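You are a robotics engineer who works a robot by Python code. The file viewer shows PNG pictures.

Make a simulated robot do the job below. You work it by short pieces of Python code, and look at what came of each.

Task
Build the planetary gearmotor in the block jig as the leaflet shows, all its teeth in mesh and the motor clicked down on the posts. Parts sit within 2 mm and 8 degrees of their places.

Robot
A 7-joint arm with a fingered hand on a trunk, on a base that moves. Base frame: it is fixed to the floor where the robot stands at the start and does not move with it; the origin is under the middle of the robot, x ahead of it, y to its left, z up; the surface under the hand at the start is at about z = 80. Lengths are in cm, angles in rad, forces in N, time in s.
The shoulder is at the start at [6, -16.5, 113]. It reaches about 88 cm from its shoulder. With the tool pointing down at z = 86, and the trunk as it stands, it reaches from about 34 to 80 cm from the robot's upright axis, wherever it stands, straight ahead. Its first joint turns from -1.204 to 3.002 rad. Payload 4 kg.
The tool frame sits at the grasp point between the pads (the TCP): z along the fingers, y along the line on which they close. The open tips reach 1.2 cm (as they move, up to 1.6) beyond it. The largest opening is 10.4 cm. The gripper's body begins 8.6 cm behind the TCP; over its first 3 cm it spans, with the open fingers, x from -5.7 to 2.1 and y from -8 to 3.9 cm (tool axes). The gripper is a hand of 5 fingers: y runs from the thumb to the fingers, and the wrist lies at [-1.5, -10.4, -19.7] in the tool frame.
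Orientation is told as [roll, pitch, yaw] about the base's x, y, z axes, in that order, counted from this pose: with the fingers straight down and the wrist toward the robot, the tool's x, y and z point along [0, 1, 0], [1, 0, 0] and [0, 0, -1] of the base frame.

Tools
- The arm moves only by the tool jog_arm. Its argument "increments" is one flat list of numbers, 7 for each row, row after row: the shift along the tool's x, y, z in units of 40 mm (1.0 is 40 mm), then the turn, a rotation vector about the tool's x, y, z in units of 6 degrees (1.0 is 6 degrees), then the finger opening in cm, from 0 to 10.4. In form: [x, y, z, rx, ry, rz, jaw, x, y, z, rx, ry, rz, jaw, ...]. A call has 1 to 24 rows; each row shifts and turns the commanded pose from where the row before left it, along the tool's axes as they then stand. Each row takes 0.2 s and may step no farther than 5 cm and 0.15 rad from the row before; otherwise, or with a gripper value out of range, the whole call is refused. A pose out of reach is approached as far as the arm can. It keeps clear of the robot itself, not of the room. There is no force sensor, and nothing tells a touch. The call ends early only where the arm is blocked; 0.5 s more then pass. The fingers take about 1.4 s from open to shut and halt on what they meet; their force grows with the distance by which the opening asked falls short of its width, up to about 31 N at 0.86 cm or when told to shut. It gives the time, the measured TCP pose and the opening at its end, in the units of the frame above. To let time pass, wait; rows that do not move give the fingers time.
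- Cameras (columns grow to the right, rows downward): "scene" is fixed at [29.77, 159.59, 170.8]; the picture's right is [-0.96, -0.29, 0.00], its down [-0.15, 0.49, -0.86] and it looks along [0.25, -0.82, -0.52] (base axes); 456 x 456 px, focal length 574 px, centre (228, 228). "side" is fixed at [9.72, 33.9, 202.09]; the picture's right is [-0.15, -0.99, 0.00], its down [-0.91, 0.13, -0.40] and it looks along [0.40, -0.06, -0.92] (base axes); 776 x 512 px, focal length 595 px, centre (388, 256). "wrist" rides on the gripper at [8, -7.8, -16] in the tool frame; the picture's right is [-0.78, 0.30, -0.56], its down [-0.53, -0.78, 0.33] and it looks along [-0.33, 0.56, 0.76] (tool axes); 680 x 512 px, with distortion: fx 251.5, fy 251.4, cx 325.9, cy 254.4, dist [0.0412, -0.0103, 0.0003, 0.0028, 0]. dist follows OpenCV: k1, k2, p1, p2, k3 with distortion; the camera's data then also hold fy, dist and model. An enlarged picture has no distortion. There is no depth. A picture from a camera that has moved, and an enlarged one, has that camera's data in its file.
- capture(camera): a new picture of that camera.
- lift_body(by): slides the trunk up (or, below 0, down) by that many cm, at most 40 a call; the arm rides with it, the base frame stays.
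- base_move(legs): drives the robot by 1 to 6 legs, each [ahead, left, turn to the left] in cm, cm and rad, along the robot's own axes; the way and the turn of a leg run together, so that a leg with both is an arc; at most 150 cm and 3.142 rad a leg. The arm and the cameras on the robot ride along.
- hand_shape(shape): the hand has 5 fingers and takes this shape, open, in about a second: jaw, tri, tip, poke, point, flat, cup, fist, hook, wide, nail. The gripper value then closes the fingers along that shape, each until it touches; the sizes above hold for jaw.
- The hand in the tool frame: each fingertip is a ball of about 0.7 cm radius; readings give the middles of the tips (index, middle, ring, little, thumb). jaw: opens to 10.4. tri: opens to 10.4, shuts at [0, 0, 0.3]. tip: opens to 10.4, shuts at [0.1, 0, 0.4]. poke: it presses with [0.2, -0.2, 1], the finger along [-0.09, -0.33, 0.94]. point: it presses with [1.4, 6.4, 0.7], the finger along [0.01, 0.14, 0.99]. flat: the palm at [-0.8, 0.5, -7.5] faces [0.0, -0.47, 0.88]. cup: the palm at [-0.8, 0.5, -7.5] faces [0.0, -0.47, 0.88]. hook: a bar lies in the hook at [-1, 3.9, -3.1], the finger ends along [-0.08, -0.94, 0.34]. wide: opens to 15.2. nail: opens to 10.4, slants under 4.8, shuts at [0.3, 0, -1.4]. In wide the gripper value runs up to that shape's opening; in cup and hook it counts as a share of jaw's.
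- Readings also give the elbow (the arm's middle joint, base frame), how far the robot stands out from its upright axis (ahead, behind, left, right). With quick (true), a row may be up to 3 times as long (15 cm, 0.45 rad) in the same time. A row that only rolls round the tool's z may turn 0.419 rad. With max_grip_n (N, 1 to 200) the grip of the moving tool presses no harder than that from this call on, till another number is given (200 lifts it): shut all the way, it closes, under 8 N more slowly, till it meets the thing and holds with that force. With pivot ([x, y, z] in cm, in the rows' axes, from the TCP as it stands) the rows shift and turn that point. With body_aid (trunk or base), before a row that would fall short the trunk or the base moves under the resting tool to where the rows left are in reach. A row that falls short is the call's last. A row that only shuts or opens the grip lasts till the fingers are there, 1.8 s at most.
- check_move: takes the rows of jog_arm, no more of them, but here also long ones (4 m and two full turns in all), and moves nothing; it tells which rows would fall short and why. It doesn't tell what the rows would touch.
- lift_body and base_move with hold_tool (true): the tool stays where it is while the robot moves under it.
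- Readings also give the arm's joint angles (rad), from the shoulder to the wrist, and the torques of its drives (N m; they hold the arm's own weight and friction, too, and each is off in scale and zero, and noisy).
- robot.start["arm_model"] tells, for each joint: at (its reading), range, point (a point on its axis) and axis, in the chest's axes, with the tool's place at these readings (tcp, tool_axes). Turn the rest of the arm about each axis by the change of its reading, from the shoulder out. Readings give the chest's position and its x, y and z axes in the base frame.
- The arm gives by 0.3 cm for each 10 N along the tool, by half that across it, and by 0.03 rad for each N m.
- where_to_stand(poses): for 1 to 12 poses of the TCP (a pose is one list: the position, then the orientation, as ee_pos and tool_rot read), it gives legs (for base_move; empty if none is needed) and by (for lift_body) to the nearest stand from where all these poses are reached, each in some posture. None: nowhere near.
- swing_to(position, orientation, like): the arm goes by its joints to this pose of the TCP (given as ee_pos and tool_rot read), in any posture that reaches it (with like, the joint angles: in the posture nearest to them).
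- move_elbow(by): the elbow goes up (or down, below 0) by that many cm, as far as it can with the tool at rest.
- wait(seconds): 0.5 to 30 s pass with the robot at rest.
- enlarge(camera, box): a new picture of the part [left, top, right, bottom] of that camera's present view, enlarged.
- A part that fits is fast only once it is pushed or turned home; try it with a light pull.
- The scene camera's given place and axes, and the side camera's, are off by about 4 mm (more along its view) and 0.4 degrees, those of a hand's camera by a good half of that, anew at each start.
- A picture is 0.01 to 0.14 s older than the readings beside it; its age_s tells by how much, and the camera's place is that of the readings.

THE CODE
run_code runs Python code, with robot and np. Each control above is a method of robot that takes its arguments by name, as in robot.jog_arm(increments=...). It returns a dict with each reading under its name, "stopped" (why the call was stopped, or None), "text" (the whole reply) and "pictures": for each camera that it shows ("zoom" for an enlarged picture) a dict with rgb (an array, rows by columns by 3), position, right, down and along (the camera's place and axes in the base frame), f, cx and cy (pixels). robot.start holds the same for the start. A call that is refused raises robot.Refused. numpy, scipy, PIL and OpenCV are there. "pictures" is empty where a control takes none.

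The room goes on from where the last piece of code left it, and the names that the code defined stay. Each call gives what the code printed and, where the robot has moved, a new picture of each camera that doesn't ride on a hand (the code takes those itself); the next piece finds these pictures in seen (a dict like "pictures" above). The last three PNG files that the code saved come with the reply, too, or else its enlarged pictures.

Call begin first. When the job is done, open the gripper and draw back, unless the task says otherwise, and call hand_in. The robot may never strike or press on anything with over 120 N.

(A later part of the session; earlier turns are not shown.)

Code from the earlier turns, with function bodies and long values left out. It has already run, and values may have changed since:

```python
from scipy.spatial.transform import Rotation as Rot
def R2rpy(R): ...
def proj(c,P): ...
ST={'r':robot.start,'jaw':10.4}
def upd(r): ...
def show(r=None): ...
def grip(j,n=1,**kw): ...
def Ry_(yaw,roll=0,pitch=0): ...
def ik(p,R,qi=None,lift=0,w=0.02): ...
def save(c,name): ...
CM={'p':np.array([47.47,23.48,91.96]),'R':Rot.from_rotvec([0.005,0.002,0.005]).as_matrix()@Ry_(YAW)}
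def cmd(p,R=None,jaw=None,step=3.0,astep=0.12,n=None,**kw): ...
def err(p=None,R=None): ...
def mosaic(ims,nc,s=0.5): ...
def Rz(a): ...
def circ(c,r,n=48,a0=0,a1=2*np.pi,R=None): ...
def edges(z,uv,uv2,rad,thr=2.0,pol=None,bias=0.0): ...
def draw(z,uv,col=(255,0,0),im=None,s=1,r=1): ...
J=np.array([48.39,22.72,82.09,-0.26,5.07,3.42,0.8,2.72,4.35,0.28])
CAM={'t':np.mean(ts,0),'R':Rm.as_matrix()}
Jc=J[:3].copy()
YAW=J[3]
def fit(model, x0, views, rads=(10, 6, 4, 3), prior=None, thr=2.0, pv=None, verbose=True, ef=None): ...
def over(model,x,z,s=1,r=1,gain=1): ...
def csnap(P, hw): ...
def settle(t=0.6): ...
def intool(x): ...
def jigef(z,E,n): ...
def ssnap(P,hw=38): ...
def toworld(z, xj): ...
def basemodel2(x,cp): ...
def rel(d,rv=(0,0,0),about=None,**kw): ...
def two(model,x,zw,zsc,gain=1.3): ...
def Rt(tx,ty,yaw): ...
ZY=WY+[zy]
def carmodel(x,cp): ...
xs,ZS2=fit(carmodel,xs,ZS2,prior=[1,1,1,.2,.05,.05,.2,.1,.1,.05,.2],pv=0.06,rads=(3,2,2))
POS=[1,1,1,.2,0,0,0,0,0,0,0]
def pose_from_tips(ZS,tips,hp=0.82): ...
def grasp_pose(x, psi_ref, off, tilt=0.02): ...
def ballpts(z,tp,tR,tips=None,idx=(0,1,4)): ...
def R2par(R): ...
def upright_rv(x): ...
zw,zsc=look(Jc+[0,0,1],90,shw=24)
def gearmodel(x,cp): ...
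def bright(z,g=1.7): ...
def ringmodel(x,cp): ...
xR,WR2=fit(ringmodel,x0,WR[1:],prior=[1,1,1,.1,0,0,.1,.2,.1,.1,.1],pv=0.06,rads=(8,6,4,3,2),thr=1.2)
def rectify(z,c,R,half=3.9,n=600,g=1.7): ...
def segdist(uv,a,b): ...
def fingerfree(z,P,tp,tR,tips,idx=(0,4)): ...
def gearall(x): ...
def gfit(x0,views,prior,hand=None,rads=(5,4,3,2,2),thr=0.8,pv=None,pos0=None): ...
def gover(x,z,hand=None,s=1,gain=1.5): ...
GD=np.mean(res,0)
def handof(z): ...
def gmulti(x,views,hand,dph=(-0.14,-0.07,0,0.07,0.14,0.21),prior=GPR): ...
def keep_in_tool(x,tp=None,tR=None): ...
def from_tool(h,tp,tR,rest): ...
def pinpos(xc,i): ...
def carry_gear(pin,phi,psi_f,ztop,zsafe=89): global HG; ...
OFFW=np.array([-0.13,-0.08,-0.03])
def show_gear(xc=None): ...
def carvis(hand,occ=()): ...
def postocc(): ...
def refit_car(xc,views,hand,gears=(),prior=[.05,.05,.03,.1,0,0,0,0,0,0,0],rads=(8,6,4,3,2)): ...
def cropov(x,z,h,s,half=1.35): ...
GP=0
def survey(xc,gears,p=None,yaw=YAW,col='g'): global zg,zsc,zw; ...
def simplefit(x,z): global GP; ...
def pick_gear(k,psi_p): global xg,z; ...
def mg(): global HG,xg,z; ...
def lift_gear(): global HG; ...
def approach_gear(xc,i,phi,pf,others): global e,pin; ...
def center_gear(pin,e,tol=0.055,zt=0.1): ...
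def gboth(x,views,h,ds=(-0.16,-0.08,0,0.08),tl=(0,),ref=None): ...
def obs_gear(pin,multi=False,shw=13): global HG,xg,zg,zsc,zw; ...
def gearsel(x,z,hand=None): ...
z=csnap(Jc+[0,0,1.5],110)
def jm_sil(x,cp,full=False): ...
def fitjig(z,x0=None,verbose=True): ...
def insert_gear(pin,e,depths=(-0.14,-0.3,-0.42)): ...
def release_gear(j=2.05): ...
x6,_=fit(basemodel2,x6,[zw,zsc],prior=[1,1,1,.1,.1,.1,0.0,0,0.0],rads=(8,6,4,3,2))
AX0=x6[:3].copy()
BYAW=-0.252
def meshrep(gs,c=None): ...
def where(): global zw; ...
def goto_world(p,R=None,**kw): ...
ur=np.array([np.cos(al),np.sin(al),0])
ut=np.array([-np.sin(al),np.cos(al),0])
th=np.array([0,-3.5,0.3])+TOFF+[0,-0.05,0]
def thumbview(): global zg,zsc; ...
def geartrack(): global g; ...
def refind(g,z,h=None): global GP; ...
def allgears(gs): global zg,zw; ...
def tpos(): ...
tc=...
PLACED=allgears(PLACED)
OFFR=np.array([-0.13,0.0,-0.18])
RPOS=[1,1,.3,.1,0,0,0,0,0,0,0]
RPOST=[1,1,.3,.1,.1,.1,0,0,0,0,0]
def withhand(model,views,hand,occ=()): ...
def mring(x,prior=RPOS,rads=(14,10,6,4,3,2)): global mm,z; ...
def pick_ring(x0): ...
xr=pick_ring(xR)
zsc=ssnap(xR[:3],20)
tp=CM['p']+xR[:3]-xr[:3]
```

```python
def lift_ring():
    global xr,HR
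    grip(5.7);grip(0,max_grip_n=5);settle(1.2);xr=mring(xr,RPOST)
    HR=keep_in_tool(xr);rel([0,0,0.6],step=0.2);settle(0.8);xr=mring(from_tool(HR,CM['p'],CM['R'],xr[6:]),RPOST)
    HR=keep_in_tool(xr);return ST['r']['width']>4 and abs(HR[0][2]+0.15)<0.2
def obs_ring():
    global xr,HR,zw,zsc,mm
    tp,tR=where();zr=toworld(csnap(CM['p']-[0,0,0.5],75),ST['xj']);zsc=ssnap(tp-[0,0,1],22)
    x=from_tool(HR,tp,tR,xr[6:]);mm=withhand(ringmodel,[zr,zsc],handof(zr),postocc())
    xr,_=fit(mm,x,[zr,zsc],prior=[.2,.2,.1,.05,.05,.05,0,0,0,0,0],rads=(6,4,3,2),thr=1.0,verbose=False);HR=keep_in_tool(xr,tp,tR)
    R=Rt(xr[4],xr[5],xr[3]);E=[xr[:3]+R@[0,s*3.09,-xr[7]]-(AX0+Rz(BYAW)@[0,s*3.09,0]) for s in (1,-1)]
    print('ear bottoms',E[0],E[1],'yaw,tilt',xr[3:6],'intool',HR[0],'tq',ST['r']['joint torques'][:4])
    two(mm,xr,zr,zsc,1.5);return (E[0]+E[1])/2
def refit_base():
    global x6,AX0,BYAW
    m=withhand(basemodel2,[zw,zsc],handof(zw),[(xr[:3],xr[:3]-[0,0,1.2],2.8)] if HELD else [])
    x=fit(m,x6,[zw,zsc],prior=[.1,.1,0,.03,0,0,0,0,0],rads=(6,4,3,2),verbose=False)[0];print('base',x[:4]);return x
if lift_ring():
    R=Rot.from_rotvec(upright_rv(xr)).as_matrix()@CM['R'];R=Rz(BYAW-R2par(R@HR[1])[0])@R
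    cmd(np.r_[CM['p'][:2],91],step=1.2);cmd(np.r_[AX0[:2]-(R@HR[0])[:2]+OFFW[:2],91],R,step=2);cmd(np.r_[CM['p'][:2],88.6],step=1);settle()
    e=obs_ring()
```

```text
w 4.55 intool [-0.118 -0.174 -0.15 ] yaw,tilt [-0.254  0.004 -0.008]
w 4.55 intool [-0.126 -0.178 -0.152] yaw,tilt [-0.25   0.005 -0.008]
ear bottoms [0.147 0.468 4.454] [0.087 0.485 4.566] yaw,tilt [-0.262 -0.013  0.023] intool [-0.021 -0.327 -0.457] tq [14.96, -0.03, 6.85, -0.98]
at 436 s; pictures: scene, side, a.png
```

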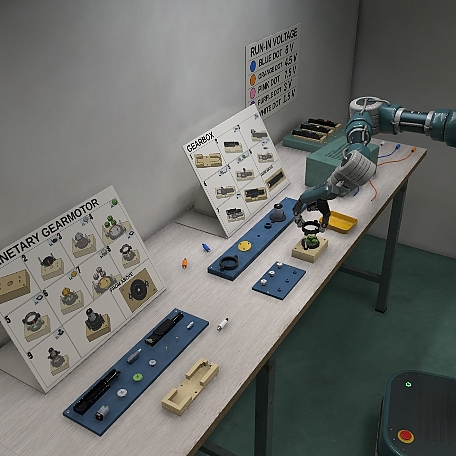

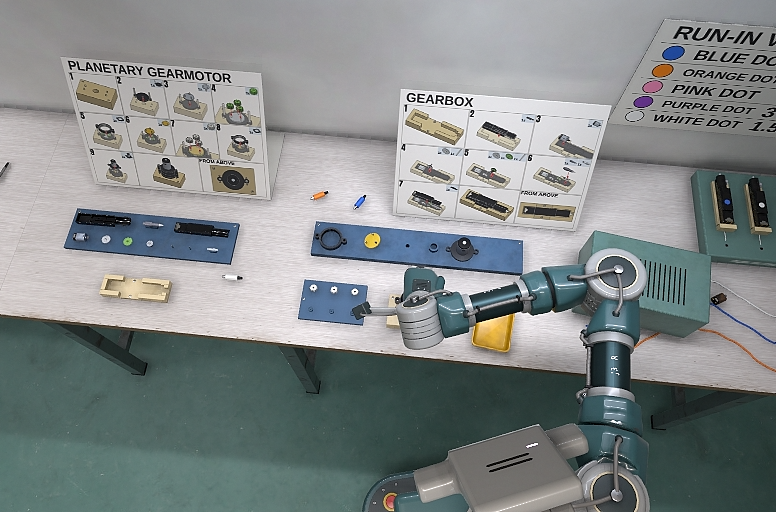

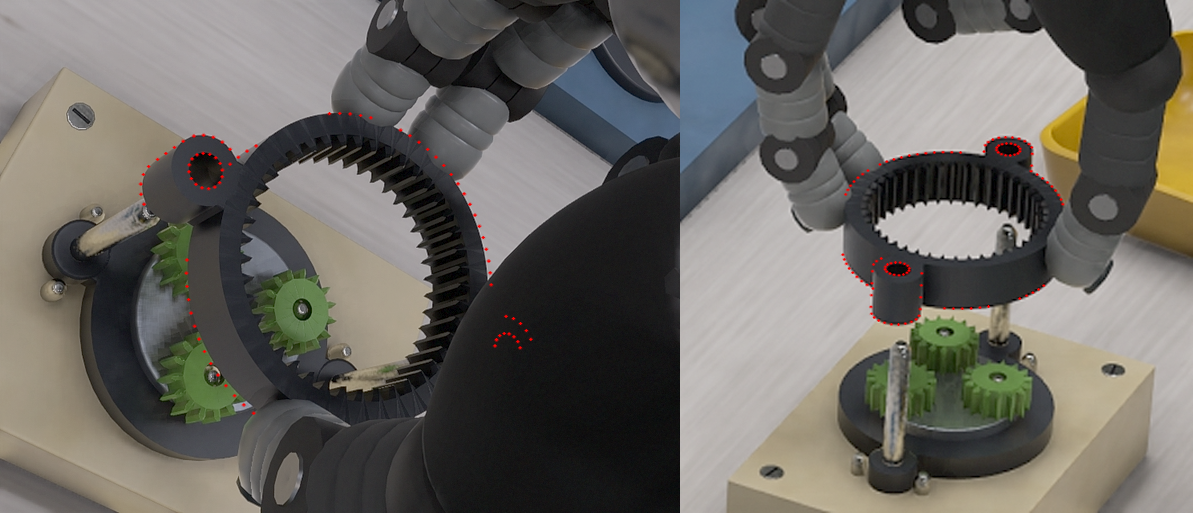

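```python
print(ST['xj'],zw['tp'],CM['p'],ST['r']['ee_pos'],err())
z=csnap(Jc+[0,0,1.0],100);xj2=fitjig(z)
save(draw(z,proj(z,jm_sil(xj2,z['position'],True)[0]),(0,255,0),s=1.6),'b.png')
x_=mring(np.r_[CM['p']+CM['R']@[-0.126,-0.178,-0.152],xr[3],0,0,xr[6:]],RPOST);save(over(mm,x_,z,gain=1.5,s=1.5),'a.png')
```

```text
[48.084 22.118 82.726 -0.256] [48.911 22.942 88.643] [48.515 22.513 88.6  ] [48.72, 22.8, 88.6] (array([0.205, 0.287, 0.   ]), array([ 0.002, -0.003,  0.001]))
fit [48.081 22.119 82.731 -0.256] sd [0.005 0.005 0.017 0.001] rms 0.29 n [60]
w 4.55 intool [-0.081 -0.195 -0.262] yaw,tilt [-0.254 -0.014  0.043]
at 436 s; pictures: b.png, a.png
```

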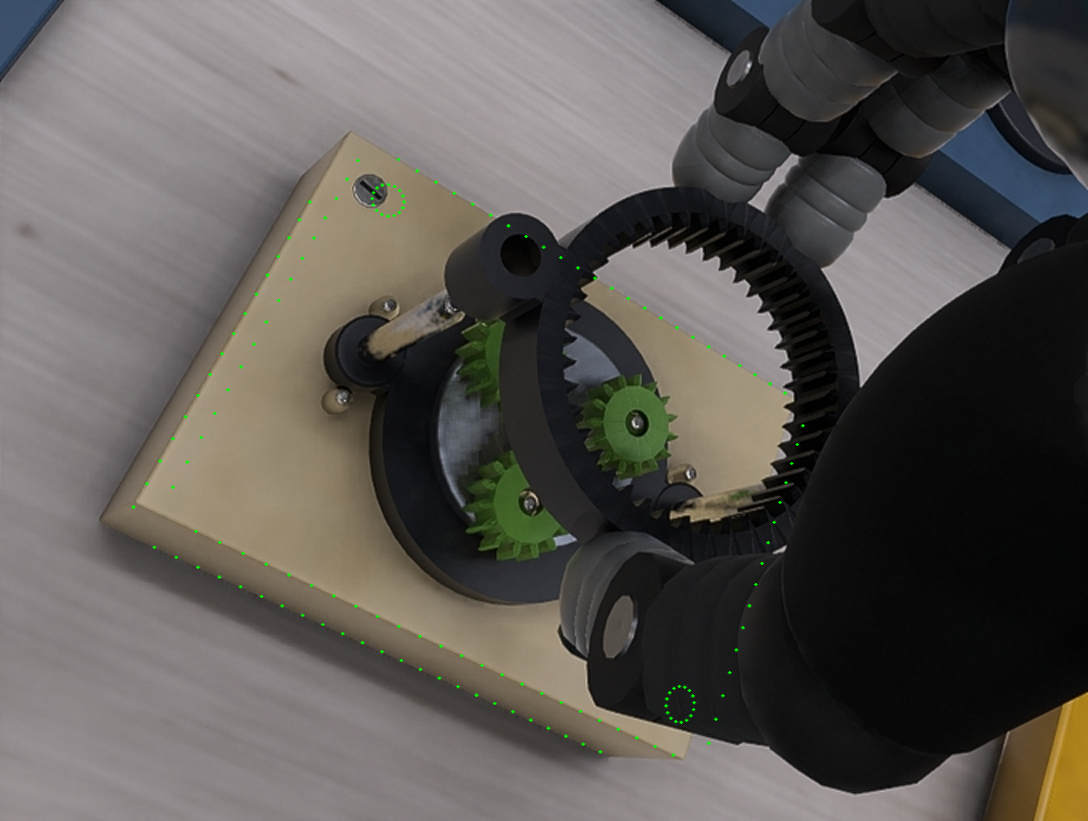

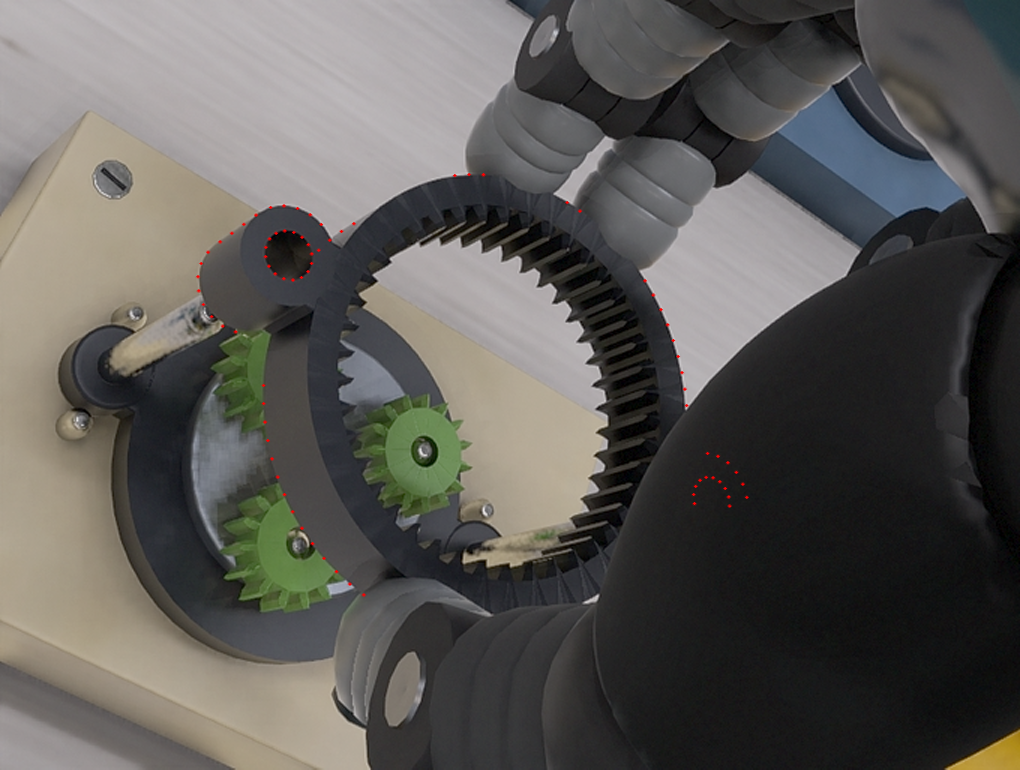

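```python
def jigscore(z,x):
    P,T=jm_sil(x,z['position'],True);uv=proj(z,P);E,n,ok=edges(z,uv,proj(z,P+.01*T),2.0,1.5);ok&=jigef(z,E,n)
    return int((ok&(np.abs(((uv-E)*n).sum(1))<0.7)).sum())
def fitjig(z,x0=None,verbose=True):
    xr_=J[:4]+np.r_[np.array(z['cp'])-z['rp'],0];cp0=z['position'];best=None
    starts=[xr_+np.r_[Rz(YAW)@d,0] for d in [(0,0,0),(.17,0,0),(-.17,0,0),(0,.17,0),(0,-.17,0)]]+[ST['xj']]
    for s0 in starts:
        x=fit(lambda x,cp:jm_sil(x,cp0+x[:3]-s0[:3],True),s0,[z],prior=[.15,.15,.1,.006],rads=(6,4,3,2),ef=jigef,verbose=False,thr=1.5)[0]
        sc=jigscore(z,x)-15*np.linalg.norm(x[:3]-xr_[:3])
        if best is None or sc>best[0]: best=(sc,x)
    x=best[1]
    if verbose or np.abs(x-xr_)[:3].max()>0.3: print('jig',x,'vs reading',x-xr_,best[0])
    return x
_ring=ringmodel
def ringmodel(x,cp):
    P,T,pol,vis=_ring(x,cp);R=Rt(x[4],x[5],x[3]);c=x[:3];d=R.T@(c-cp);a=np.arctan2(d[1],d[0])
    P2,T2=circ(c,x[6],24,a+np.pi-1.2,a+np.pi+1.2,R);v2=np.abs(((P2-c)@R)[:,0])>0.85
    return np.vstack([P,P2]),np.vstack([T,T2]),np.zeros(len(P)+24),np.r_[vis,v2]
HR=keep_in_tool(x_);e=obs_ring();print(ST['xj'],zw['tp'])
save(draw(zw,proj(zw,jm_sil(J[:4],zw['position'],True)[0]),(0,255,0),s=1.3),'b.png')
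```

```text
ear bottoms [ 0.188 -0.002  4.153] [0.147 0.01  4.29 ] yaw,tilt [-0.259 -0.019  0.016] intool [-0.108 -0.171 -0.166] tq [14.96, -0.03, 6.85, -0.98]
[48.174 22.456 82.726 -0.257] [48.82  22.604 88.643]
at 436 s; pictures: a.png, b.png
```

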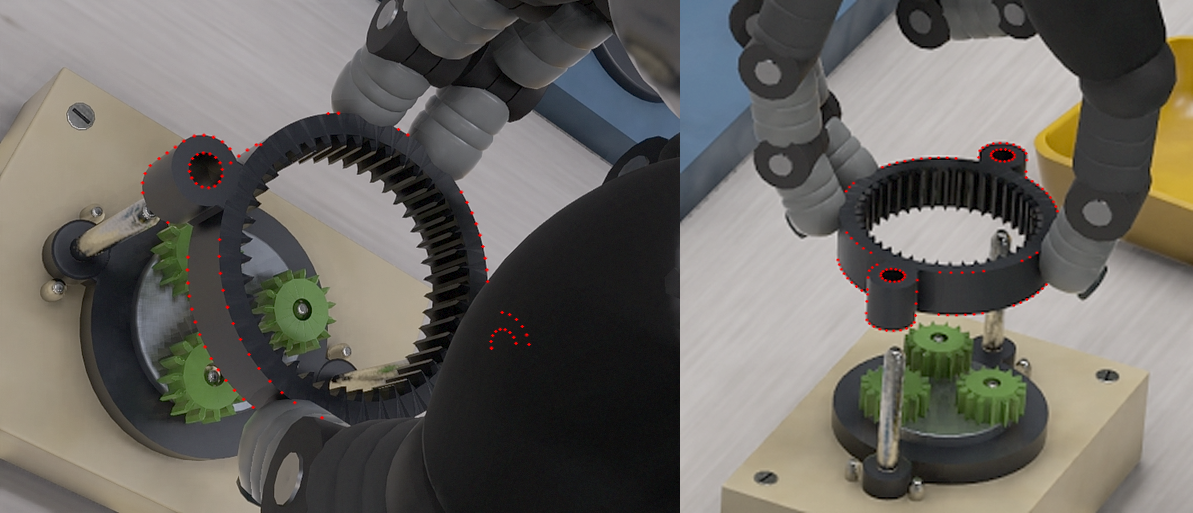

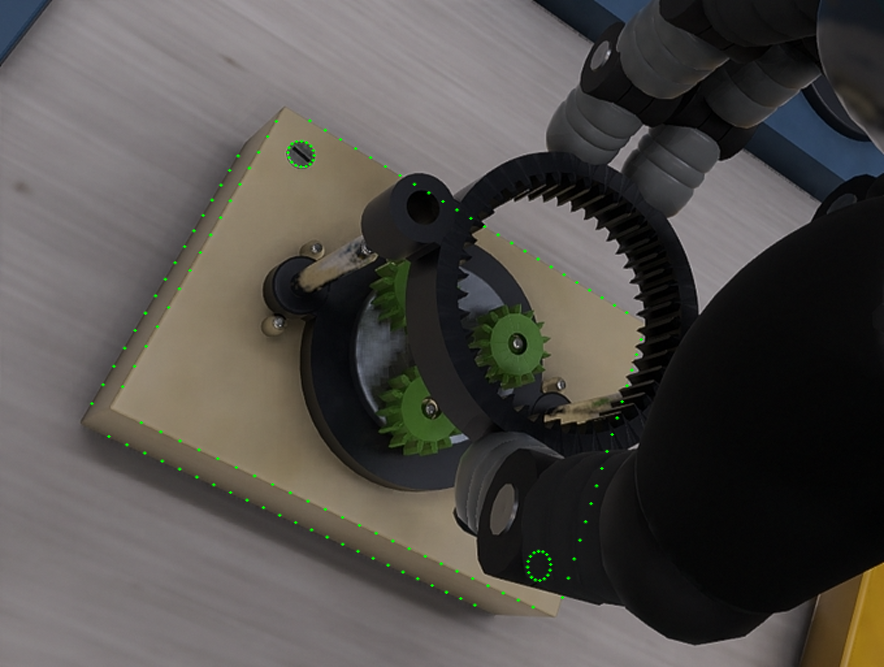

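```python
HELD=False
def refit_base(occ=()):
    m=withhand(basemodel2,[zw,zsc],handof(zw),occ)
    x=fit(m,x6,[zw,zsc],prior=[.1,.1,0,.03,0,0,0,0,0],rads=(6,4,3,2),verbose=False)[0];print('base',x[:4]);return x,m
x6[4:6]=0;x6n,m=refit_base();two(m,x6n,zw,zsc);import shutil;shutil.copy('a.png','b.png')
x6=x6n;dA=x6[:3]-AX0;AX0=x6[:3].copy();BYAW=x6[3];e=e-dA
rel(np.r_[-e[:2],3.6-e[2]],upright_rv(xr)+[0,0,BYAW-xr[3]],about=[0,0,-1.0],step=0.3);settle();e=obs_ring()
rel(np.r_[-0.8*e[:2],3.38-e[2]],0.7*upright_rv(xr)+[0,0,0.7*(BYAW-xr[3])],about=[0,0,-1.0],step=0.3);settle();e=obs_ring()
```

```text
base [48.478 22.523 83.405 -0.247]
ear bottoms [-0.165  0.007  3.543] [-0.173  0.009  3.571] yaw,tilt [-0.249 -0.004  0.003] intool [-0.106 -0.167 -0.171] tq [15.21, -0.36, 6.85, -0.98]
ear bottoms [ 0.026 -0.073  3.389] [ 0.018 -0.071  3.41 ] yaw,tilt [-0.249 -0.003  0.003] intool [-0.11  -0.156 -0.155] tq [14.84, 0.12, 6.82, -1.05]
at 439 s; pictures: scene, side, b.png, a.png
```

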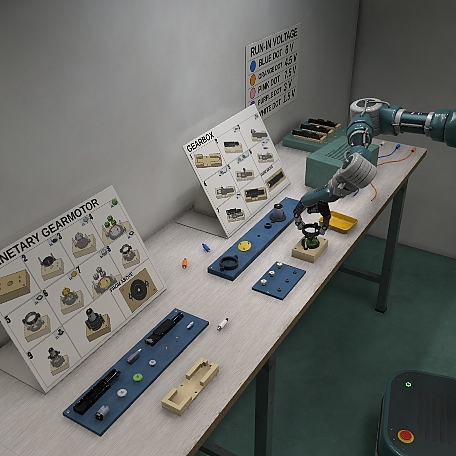

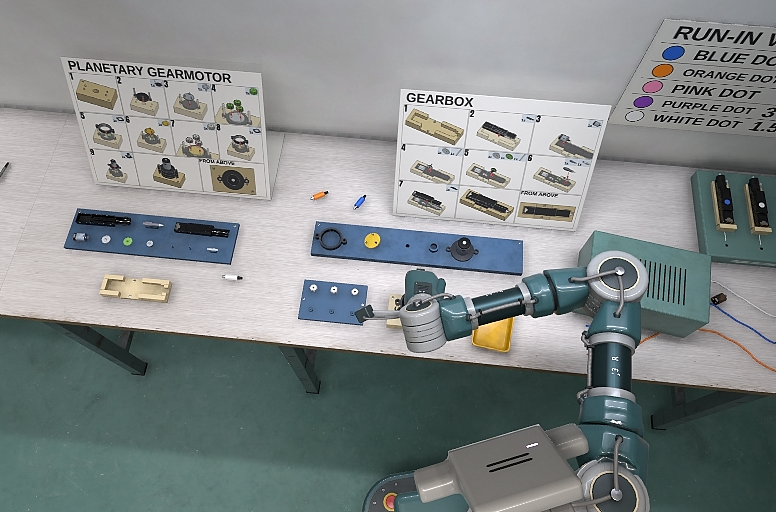

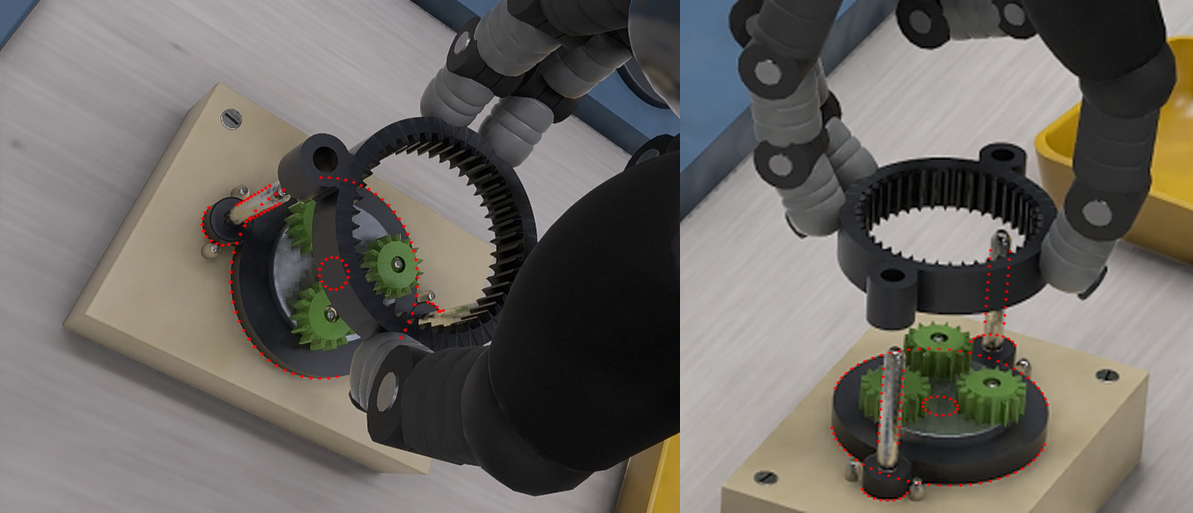

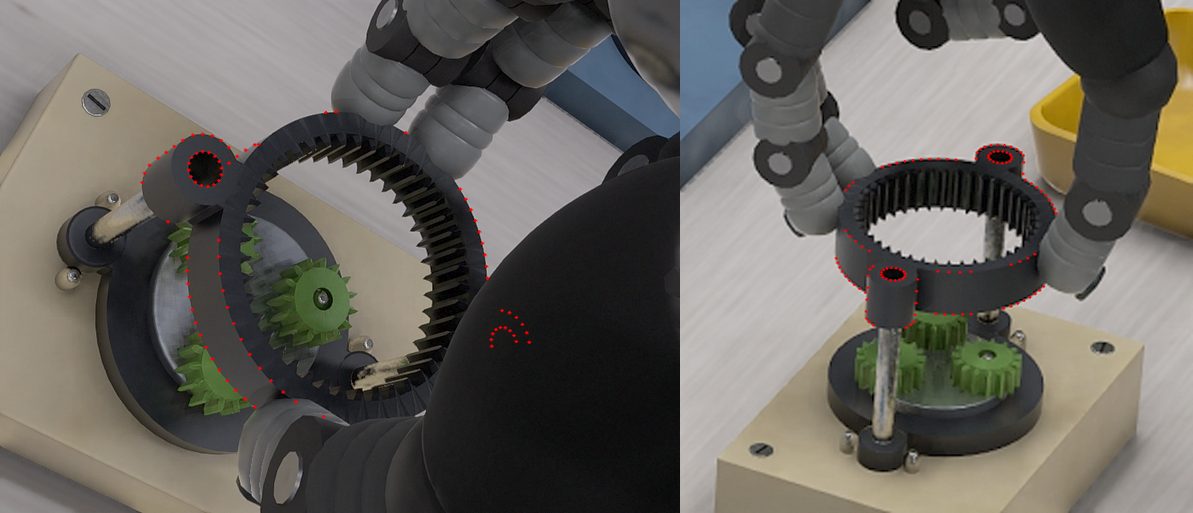

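```python
def lower_ring(e,hs,tol=0.16):
    z0=HR[0][2]
    for h in hs:
        rel(np.r_[np.clip(-0.5*e[:2],-0.06,0.06),h-e[2]],step=0.15);settle(0.5);e=obs_ring()
        if e[2]-h>tol or abs(HR[0][2]-z0)>0.12 or np.hypot(*xr[4:6])>0.05: print('halt');return e,False
    return e,True
rel([-0.01,0.05,0]);settle(0.5);e=obs_ring()
e,ok=lower_ring(e,[3.15,2.9,2.4,1.8,1.25])
```

```text
ear bottoms [-0.034  0.006  3.453] [-0.045  0.008  3.473] yaw,tilt [-0.249 -0.002  0.003] intool [-0.109 -0.161 -0.161] tq [14.98, -0.08, 6.67, -0.84]
ear bottoms [-0.029 -0.058  3.151] [ 0.038 -0.074  3.185] yaw,tilt [-0.236 -0.005  0.003] intool [-0.15  -0.158 -0.155] tq [14.9, 0.4, 6.65, -0.89]
ear bottoms [ 0.013 -0.061  2.838] [ 0.032 -0.065  2.916] yaw,tilt [-0.244 -0.014 -0.006] intool [-0.13  -0.185 -0.135] tq [15.13, 0.43, 6.82, -1.0]
ear bottoms [-0.006 -0.006  2.382] [ 0.029 -0.014  2.438] yaw,tilt [-0.242 -0.011 -0.008] intool [-0.13  -0.175 -0.133] tq [15.38, -0.07, 6.61, -0.49]
ear bottoms [-0.033  0.044  1.861] [0.004 0.036 1.715] yaw,tilt [-0.241  0.025  0.   ] intool [-0.134 -0.155 -0.141] tq [14.96, 0.48, 6.69, -0.54]
ear bottoms [-0.012  0.019  1.304] [0.009 0.015 1.16 ] yaw,tilt [-0.244  0.024  0.001] intool [-0.121 -0.162 -0.158] tq [14.81, 0.28, 6.73, -0.21]
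at 448 s; pictures: scene, side, a.png
```

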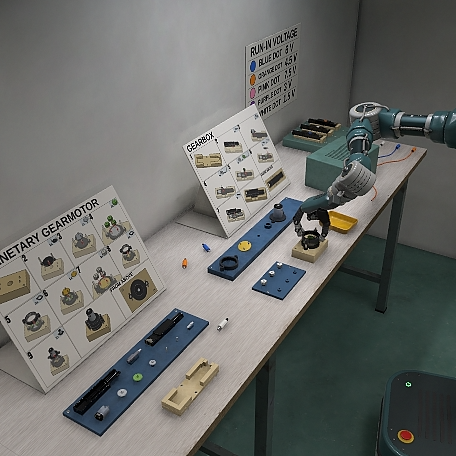

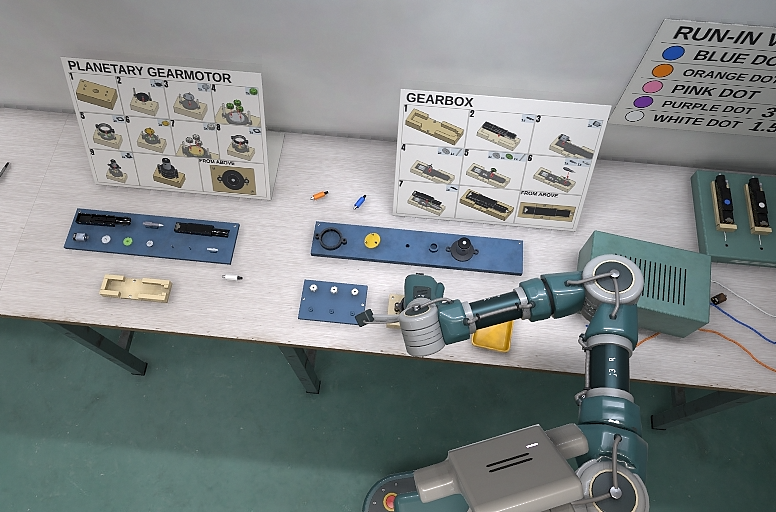

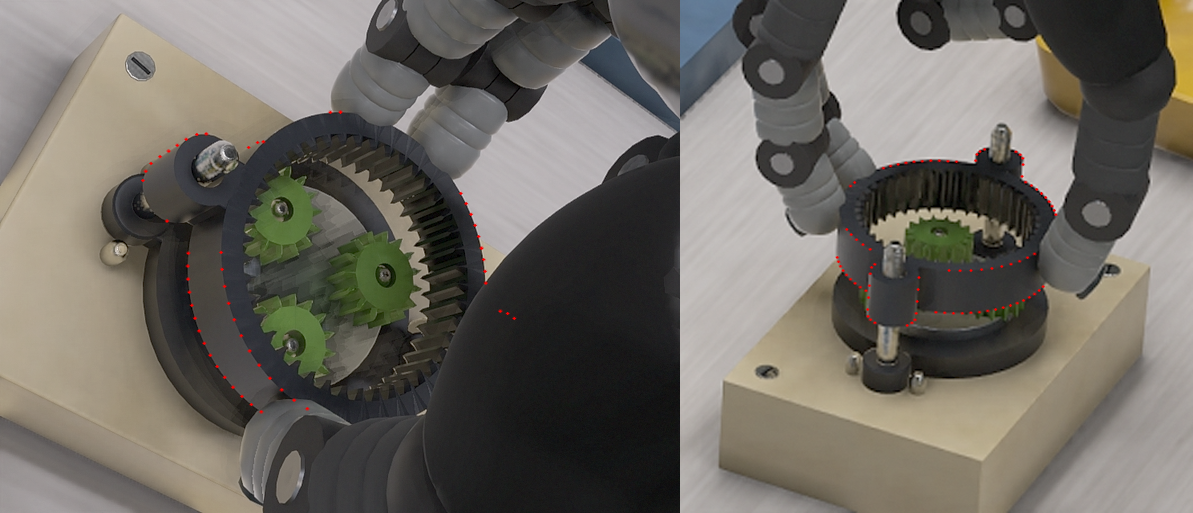

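```python
rel([0,0,0],[-0.012,0,0],about=[0,0,-0.5])
e,ok=lower_ring(e,[1.05,0.9,0.72,0.45,0.2,0.06],tol=0.14)
```

```text
ear bottoms [0.036 0.112 1.197] [0.079 0.105 0.981] yaw,tilt [-0.24   0.032 -0.016] intool [-0.117 -0.181 -0.172] tq [14.91, -0.16, 6.8, -0.52]
ear bottoms [0.041 0.009 1.058] [0.057 0.009 0.859] yaw,tilt [-0.245  0.03  -0.014] intool [-0.096 -0.182 -0.177] tq [15.35, -0.01, 6.49, -0.45]
ear bottoms [ 0.049 -0.02   0.809] [ 0.035 -0.014  0.63 ] yaw,tilt [-0.25   0.026 -0.015] intool [-0.089 -0.172 -0.16 ] tq [15.03, 0.35, 6.54, -0.54]
ear bottoms [-0.014  0.043  0.522] [-0.034  0.051  0.348] yaw,tilt [-0.251  0.026 -0.013] intool [-0.093 -0.169 -0.16 ] tq [14.95, -0.45, 6.63, -0.32]
ear bottoms [ 0.051 -0.022  0.326] [ 0.022 -0.011  0.123] yaw,tilt [-0.252  0.03  -0.015] intool [-0.076 -0.177 -0.168] tq [14.98, 0.78, 6.49, -0.47]
ear bottoms [ 0.08  -0.021  0.17 ] [ 0.05  -0.011  0.024] yaw,tilt [-0.253  0.021 -0.013] intool [-0.081 -0.194 -0.172] tq [14.86, 0.02, 6.4, -0.62]
at 456 s; pictures: scene, side, a.png
```

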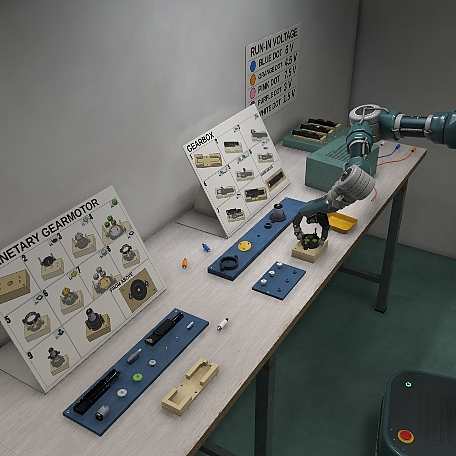

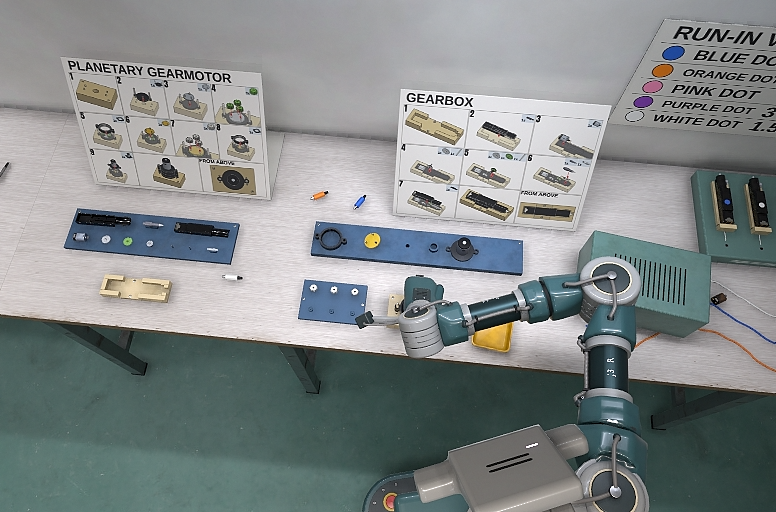

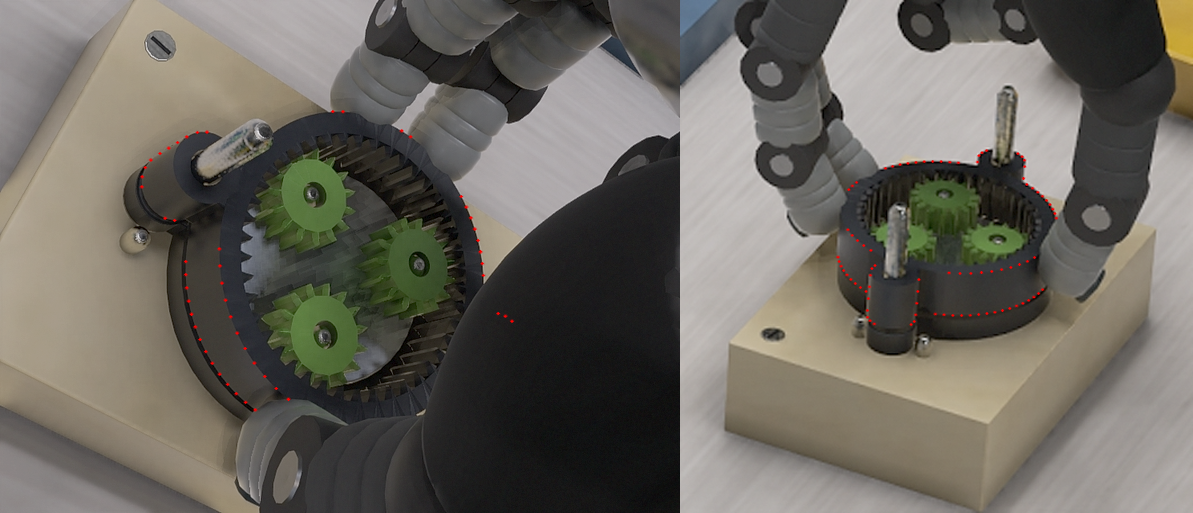

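```python
rel([-0.03,0,-0.04]);grip(5.2);grip(6.3);settle();rel([0,0,2],step=0.7);rel([0,0,3],step=1.5)
cmd(Jc+[3.5,-6,7.5],Ry_(YAW),jaw=8);settle()
def check_ring(h):
    global zsc
    tp,tR=where();zr=toworld(csnap(AX0+[0,0,h],85),ST['xj']);zsc=ssnap(AX0+[0,0,h],20)
    m=withhand(ringmodel,[zr,zsc],handof(zr),postocc())
    x,_=fit(m,np.r_[AX0+[0,0,h],BYAW,0,0,xR[6:]],[zr,zsc],prior=[.2,.2,.2,.05,.05,.05,0,0,0,0,0],rads=(6,4,3,2),thr=1.0);print(x[:3]-AX0)
    two(m,x,zr,zsc,1.5);shutil.copy('a.png','b.png');return x
xr1=check_ring(1.19)
PLACED=allgears(PLACED)
save(rectify(zg,np.r_[xr1[:2],PLACED[0][2]],Rz(xr1[3]),half=3.0,n=900),'c.png')
```

```text
fit [48.55  22.447 84.587 -0.256  0.002  0.003  2.59   1.181  3.088  0.574  0.282] sd [0.002 0.002 0.004 0.001 0.002 0.002 0.    0.    0.    0.    0.   ] rms 0.52 n [75, 61]
[ 0.072 -0.076  1.182]
[(177.0, -1.2), (-62.7, -2.6), (57.3, -0.5)] [np.float64(0.54), np.float64(0.61), np.float64(0.53)] centre [ 0.075 -0.077  1.036]
at 463 s; pictures: scene, side, b.png, a.png, c.png
```

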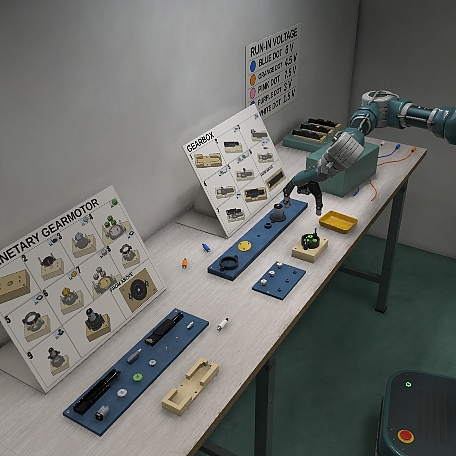

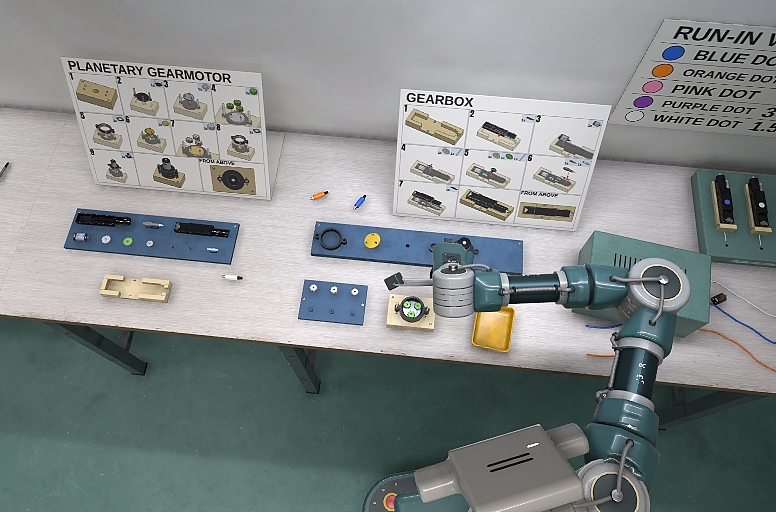

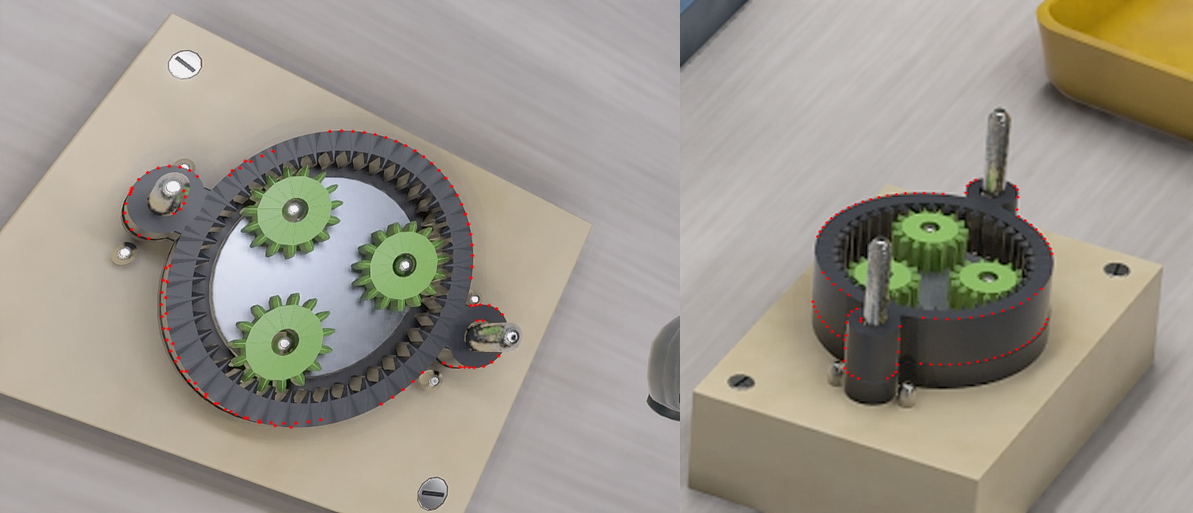

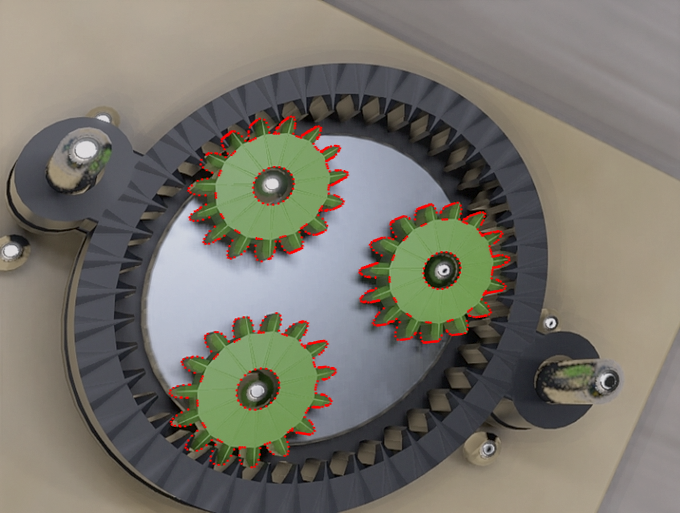

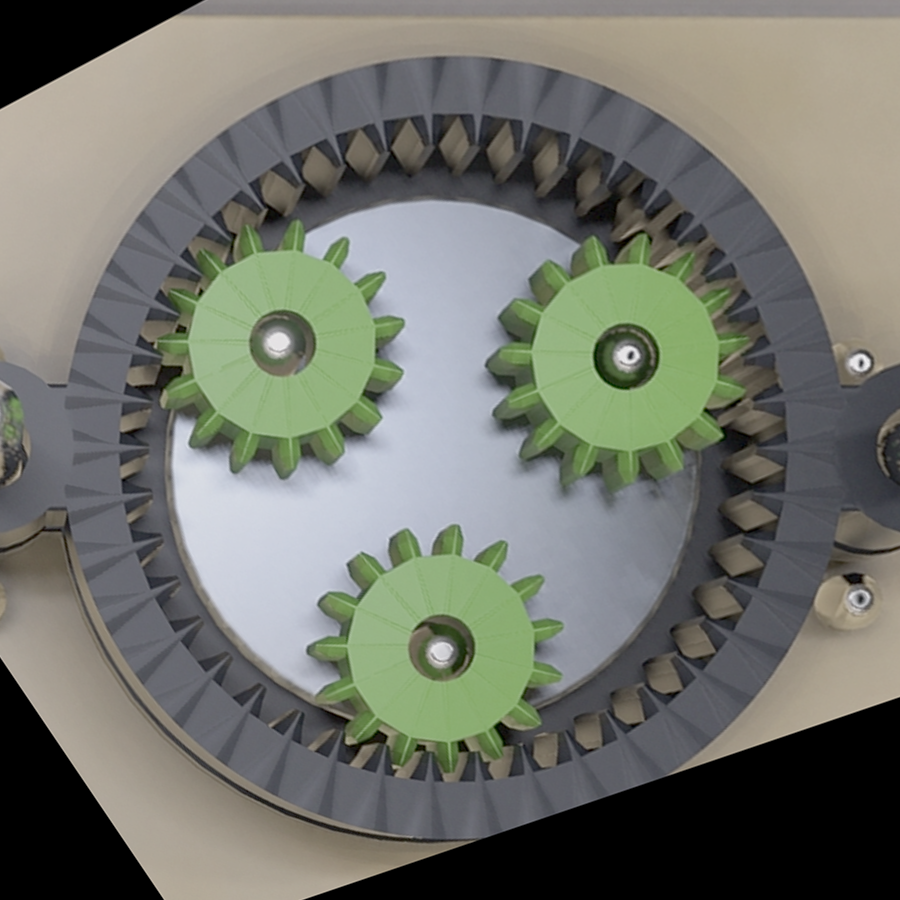

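```python
AX1=xr1[:3].copy();RYAW=xr1[3]
tips=[[(394,150),(1121,181),(401,659),(844,692)],[(230,206),(933,168),(235,731),(890,757)],[(373,279),(1009,275),(392,809),(946,686)]]
x0=np.r_[pose_from_tips(ZY,tips),xs[6:]];print(x0)
xy,ZY2=fit(carmodel,x0,ZY,prior=[1,1,1,.2,.1,.1,.05,.05,.03,.02,.05],pv=0.06,rads=(10,6,4,3,2))
ny=Rt(xy[4],xy[5],xy[3])[:,2];print(ny,np.degrees(np.arccos(ny[2])),'low rim',xy[2]-xy[7]*ny[2]-xy[6]*np.sqrt(1-ny[2]**2))
save(mosaic([over(carmodel,xy,z) for z in ZY2],2,1),'a.png')
# a low look from the raised side
cmd([58,20,95],Ry_(0.3));upd(robot.hand_shape(shape='tip'));ST['jaw']=7
Rl=Rot.from_rotvec(0.62*np.array([0.6,-0.8,0])).as_matrix()@Ry_(1.3)
pl=np.array([66,29,87.5]);print(pl+Rl@CAM['t'],pl+Rl@[-1.5,-10.4,-19.7],ik(pl,Rl))
```

```text
[66.099 28.349 82.65  -0.336 -0.345  0.108  1.826  0.328  1.346  0.191  0.824]
fit [66.135 28.387 82.627 -0.337 -0.321  0.096  1.843  0.274  1.347  0.177  0.837] sd [0.033 0.033 0.045 0.001 0.001 0.002 0.003 0.004 0.003 0.002 0.005] rms 0.53 n [80, 82, 85, 78]
[0.095 0.315 0.944] 19.20950164914295 low rim 81.7621223729465
[50.631 19.338 94.427] [56.597 12.528 99.279] (array([ 0.987,  0.474, -1.098,  1.443,  1.472, -0.526, -0.863]), np.float64(0.00018907553355881806))
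at 466 s; pictures: scene, side, a.png
```

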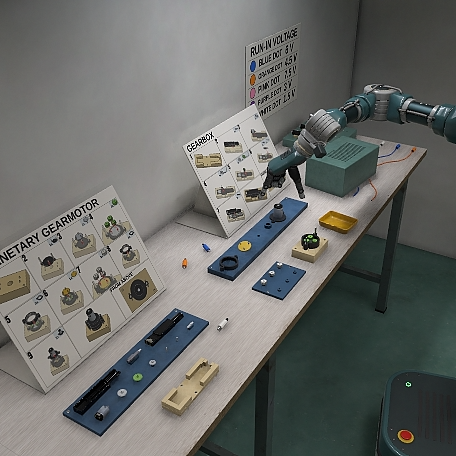

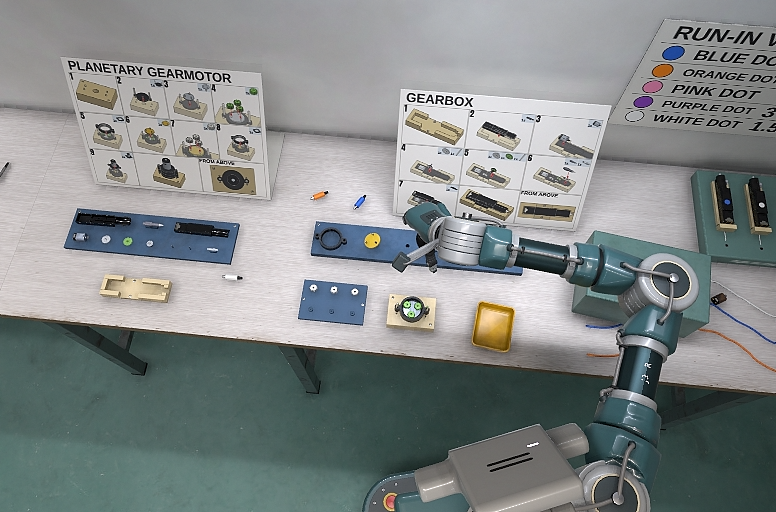

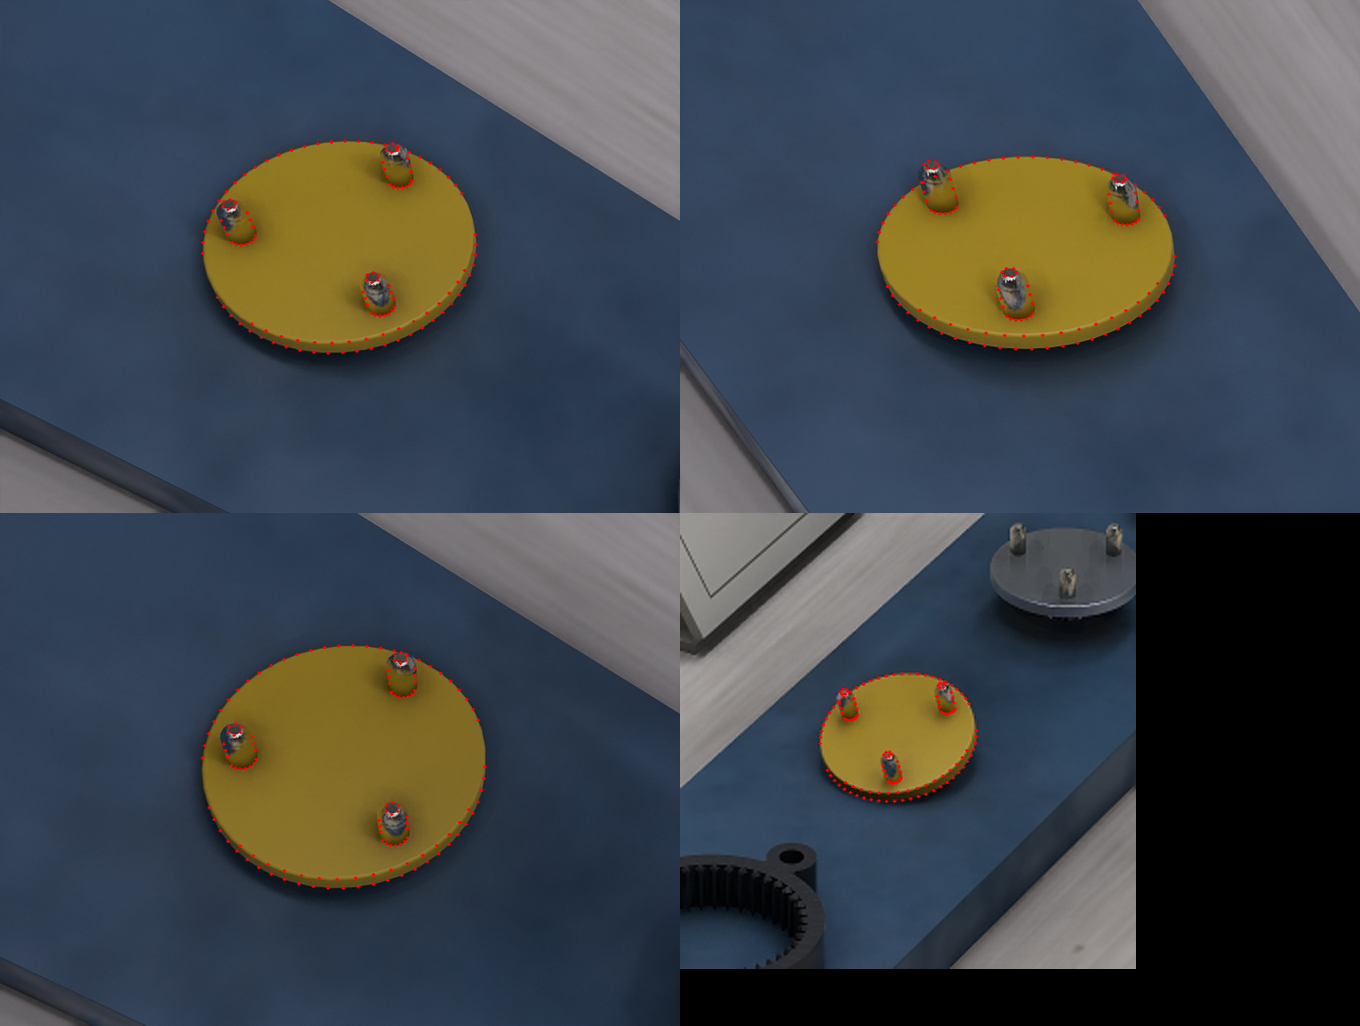

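```python
yh=np.cross(ny,[0,0,1.]);yh/=np.linalg.norm(yh);up=np.cross(ny,yh);up*=np.sign(up[2]);psi=np.radians(-3);yref=yh*np.cos(psi)+up*np.sin(psi);print(yh)
OFFY=np.array([0.07,-0.05,-0.02])
pg,Rg=grasp_pose(xy,yref,OFFY,0.028);print(pg,R2rpy(Rg))
for nm,v in dict(idx=[-.09,2.4,.2],thumb=[-.15,-2.6,.07],idxopen=[-.09,3.0,.2],thumbopen=[-.15,-3.2,.07]).items(): print(nm,pg+Rg@np.array(v))
grip(4.8);cmd(pg+[0,0,10],Rg,step=2);cmd(pg+ny*2+OFFW,step=1.5);settle()
def mcar(x,prior=POS,hw=57,v=True,rads=(14,10,6,4,3,2)):
    global z,mm
    z=csnap(x[:3],hw);mm=withhand(carmodel,[z],(CM['p'],CM['R'],np.array(ST['r']['fingertips'])) if ST['r']['shape']=='tri' else None)
    x,_=fit(mm,x,[z],prior=prior,rads=rads,verbose=False)
    nn=CM['R'].T@Rt(x[4],x[5],x[3])[:,2]
    if v: print('t',ST['r']['time_s'],'w',ST['r']['width'],'intool',intool(x),'axis',nn,'world',x[:6])
    return x
x1=mcar(np.r_[xy[:3]+OFFW,xy[3:]],rads=(20,14,10,6,4,3,2))
p1,_=grasp_pose(x1,yref,OFFY,0.028);cmd(p1+ny*0.4,step=0.5);settle();x1=mcar(x1)
p1,_=grasp_pose(x1,yref,OFFY,0.028);cmd(p1+ny*0.08,step=0.2);settle();x1=mcar(x1);show()
zsc=ssnap(xy[:3],19);tp=CM['p']+xy[:3]-x1[:3]
save(np.hstack([draw(z,ballpts(z,CM['p'],CM['R'],idx=(0,4)),(0,255,0),over(carmodel,x1,z,gain=1.3)),draw(zsc,ballpts(zsc,tp,CM['R'],idx=(0,4)),(0,255,0),over(carmodel,xy,zsc,s=513/456,gain=1.3),s=513/456)]),'a.png')
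```

```text
[ 0.958 -0.287  0.   ]
[66.167 28.304 82.632] [-0.335 -0.009 -0.233]
idx [68.468 27.604 82.494]
thumb [63.599 28.744 82.591]
idxopen [69.052 27.466 82.5  ]
thumbopen [63.015 28.882 82.585]
t 473.9 w 4.78 intool [ 0.365 -0.22   1.922] axis [-0.     0.028 -1.   ] world [65.963 28.622 82.553 -0.332 -0.321  0.096]
t 475.8 w 4.78 intool [ 0.103 -0.105  0.466] axis [-0.     0.028 -1.   ] world [65.922 28.635 82.461 -0.334 -0.321  0.096]
t 477.1 w 4.78 intool [ 0.04  -0.018  0.183] axis [-0.     0.028 -1.   ] world [65.941 28.56  82.355 -0.326 -0.321  0.096]
t 477.1 pos [66.14, 28.59, 82.84] rot [-0.334, -0.004, -0.235] w 4.78 
 tips [[0.0, 3.08, 0.44], [-0.92, -0.42, -4.66], [-2.48, -0.84, -5.51], [-3.65, -0.73, -6.18], [-0.02, -3.2, 0.23]] 
 q [1.384, -0.08, -1.639, 0.983, 0.73, -1.562, 1.264] tq [18.26, -1.54, 5.18, -1.3, -0.65, -0.17, -0.04] elb [40.03, 9.17, 107.1]
at 477 s; pictures: scene, side, a.png
```

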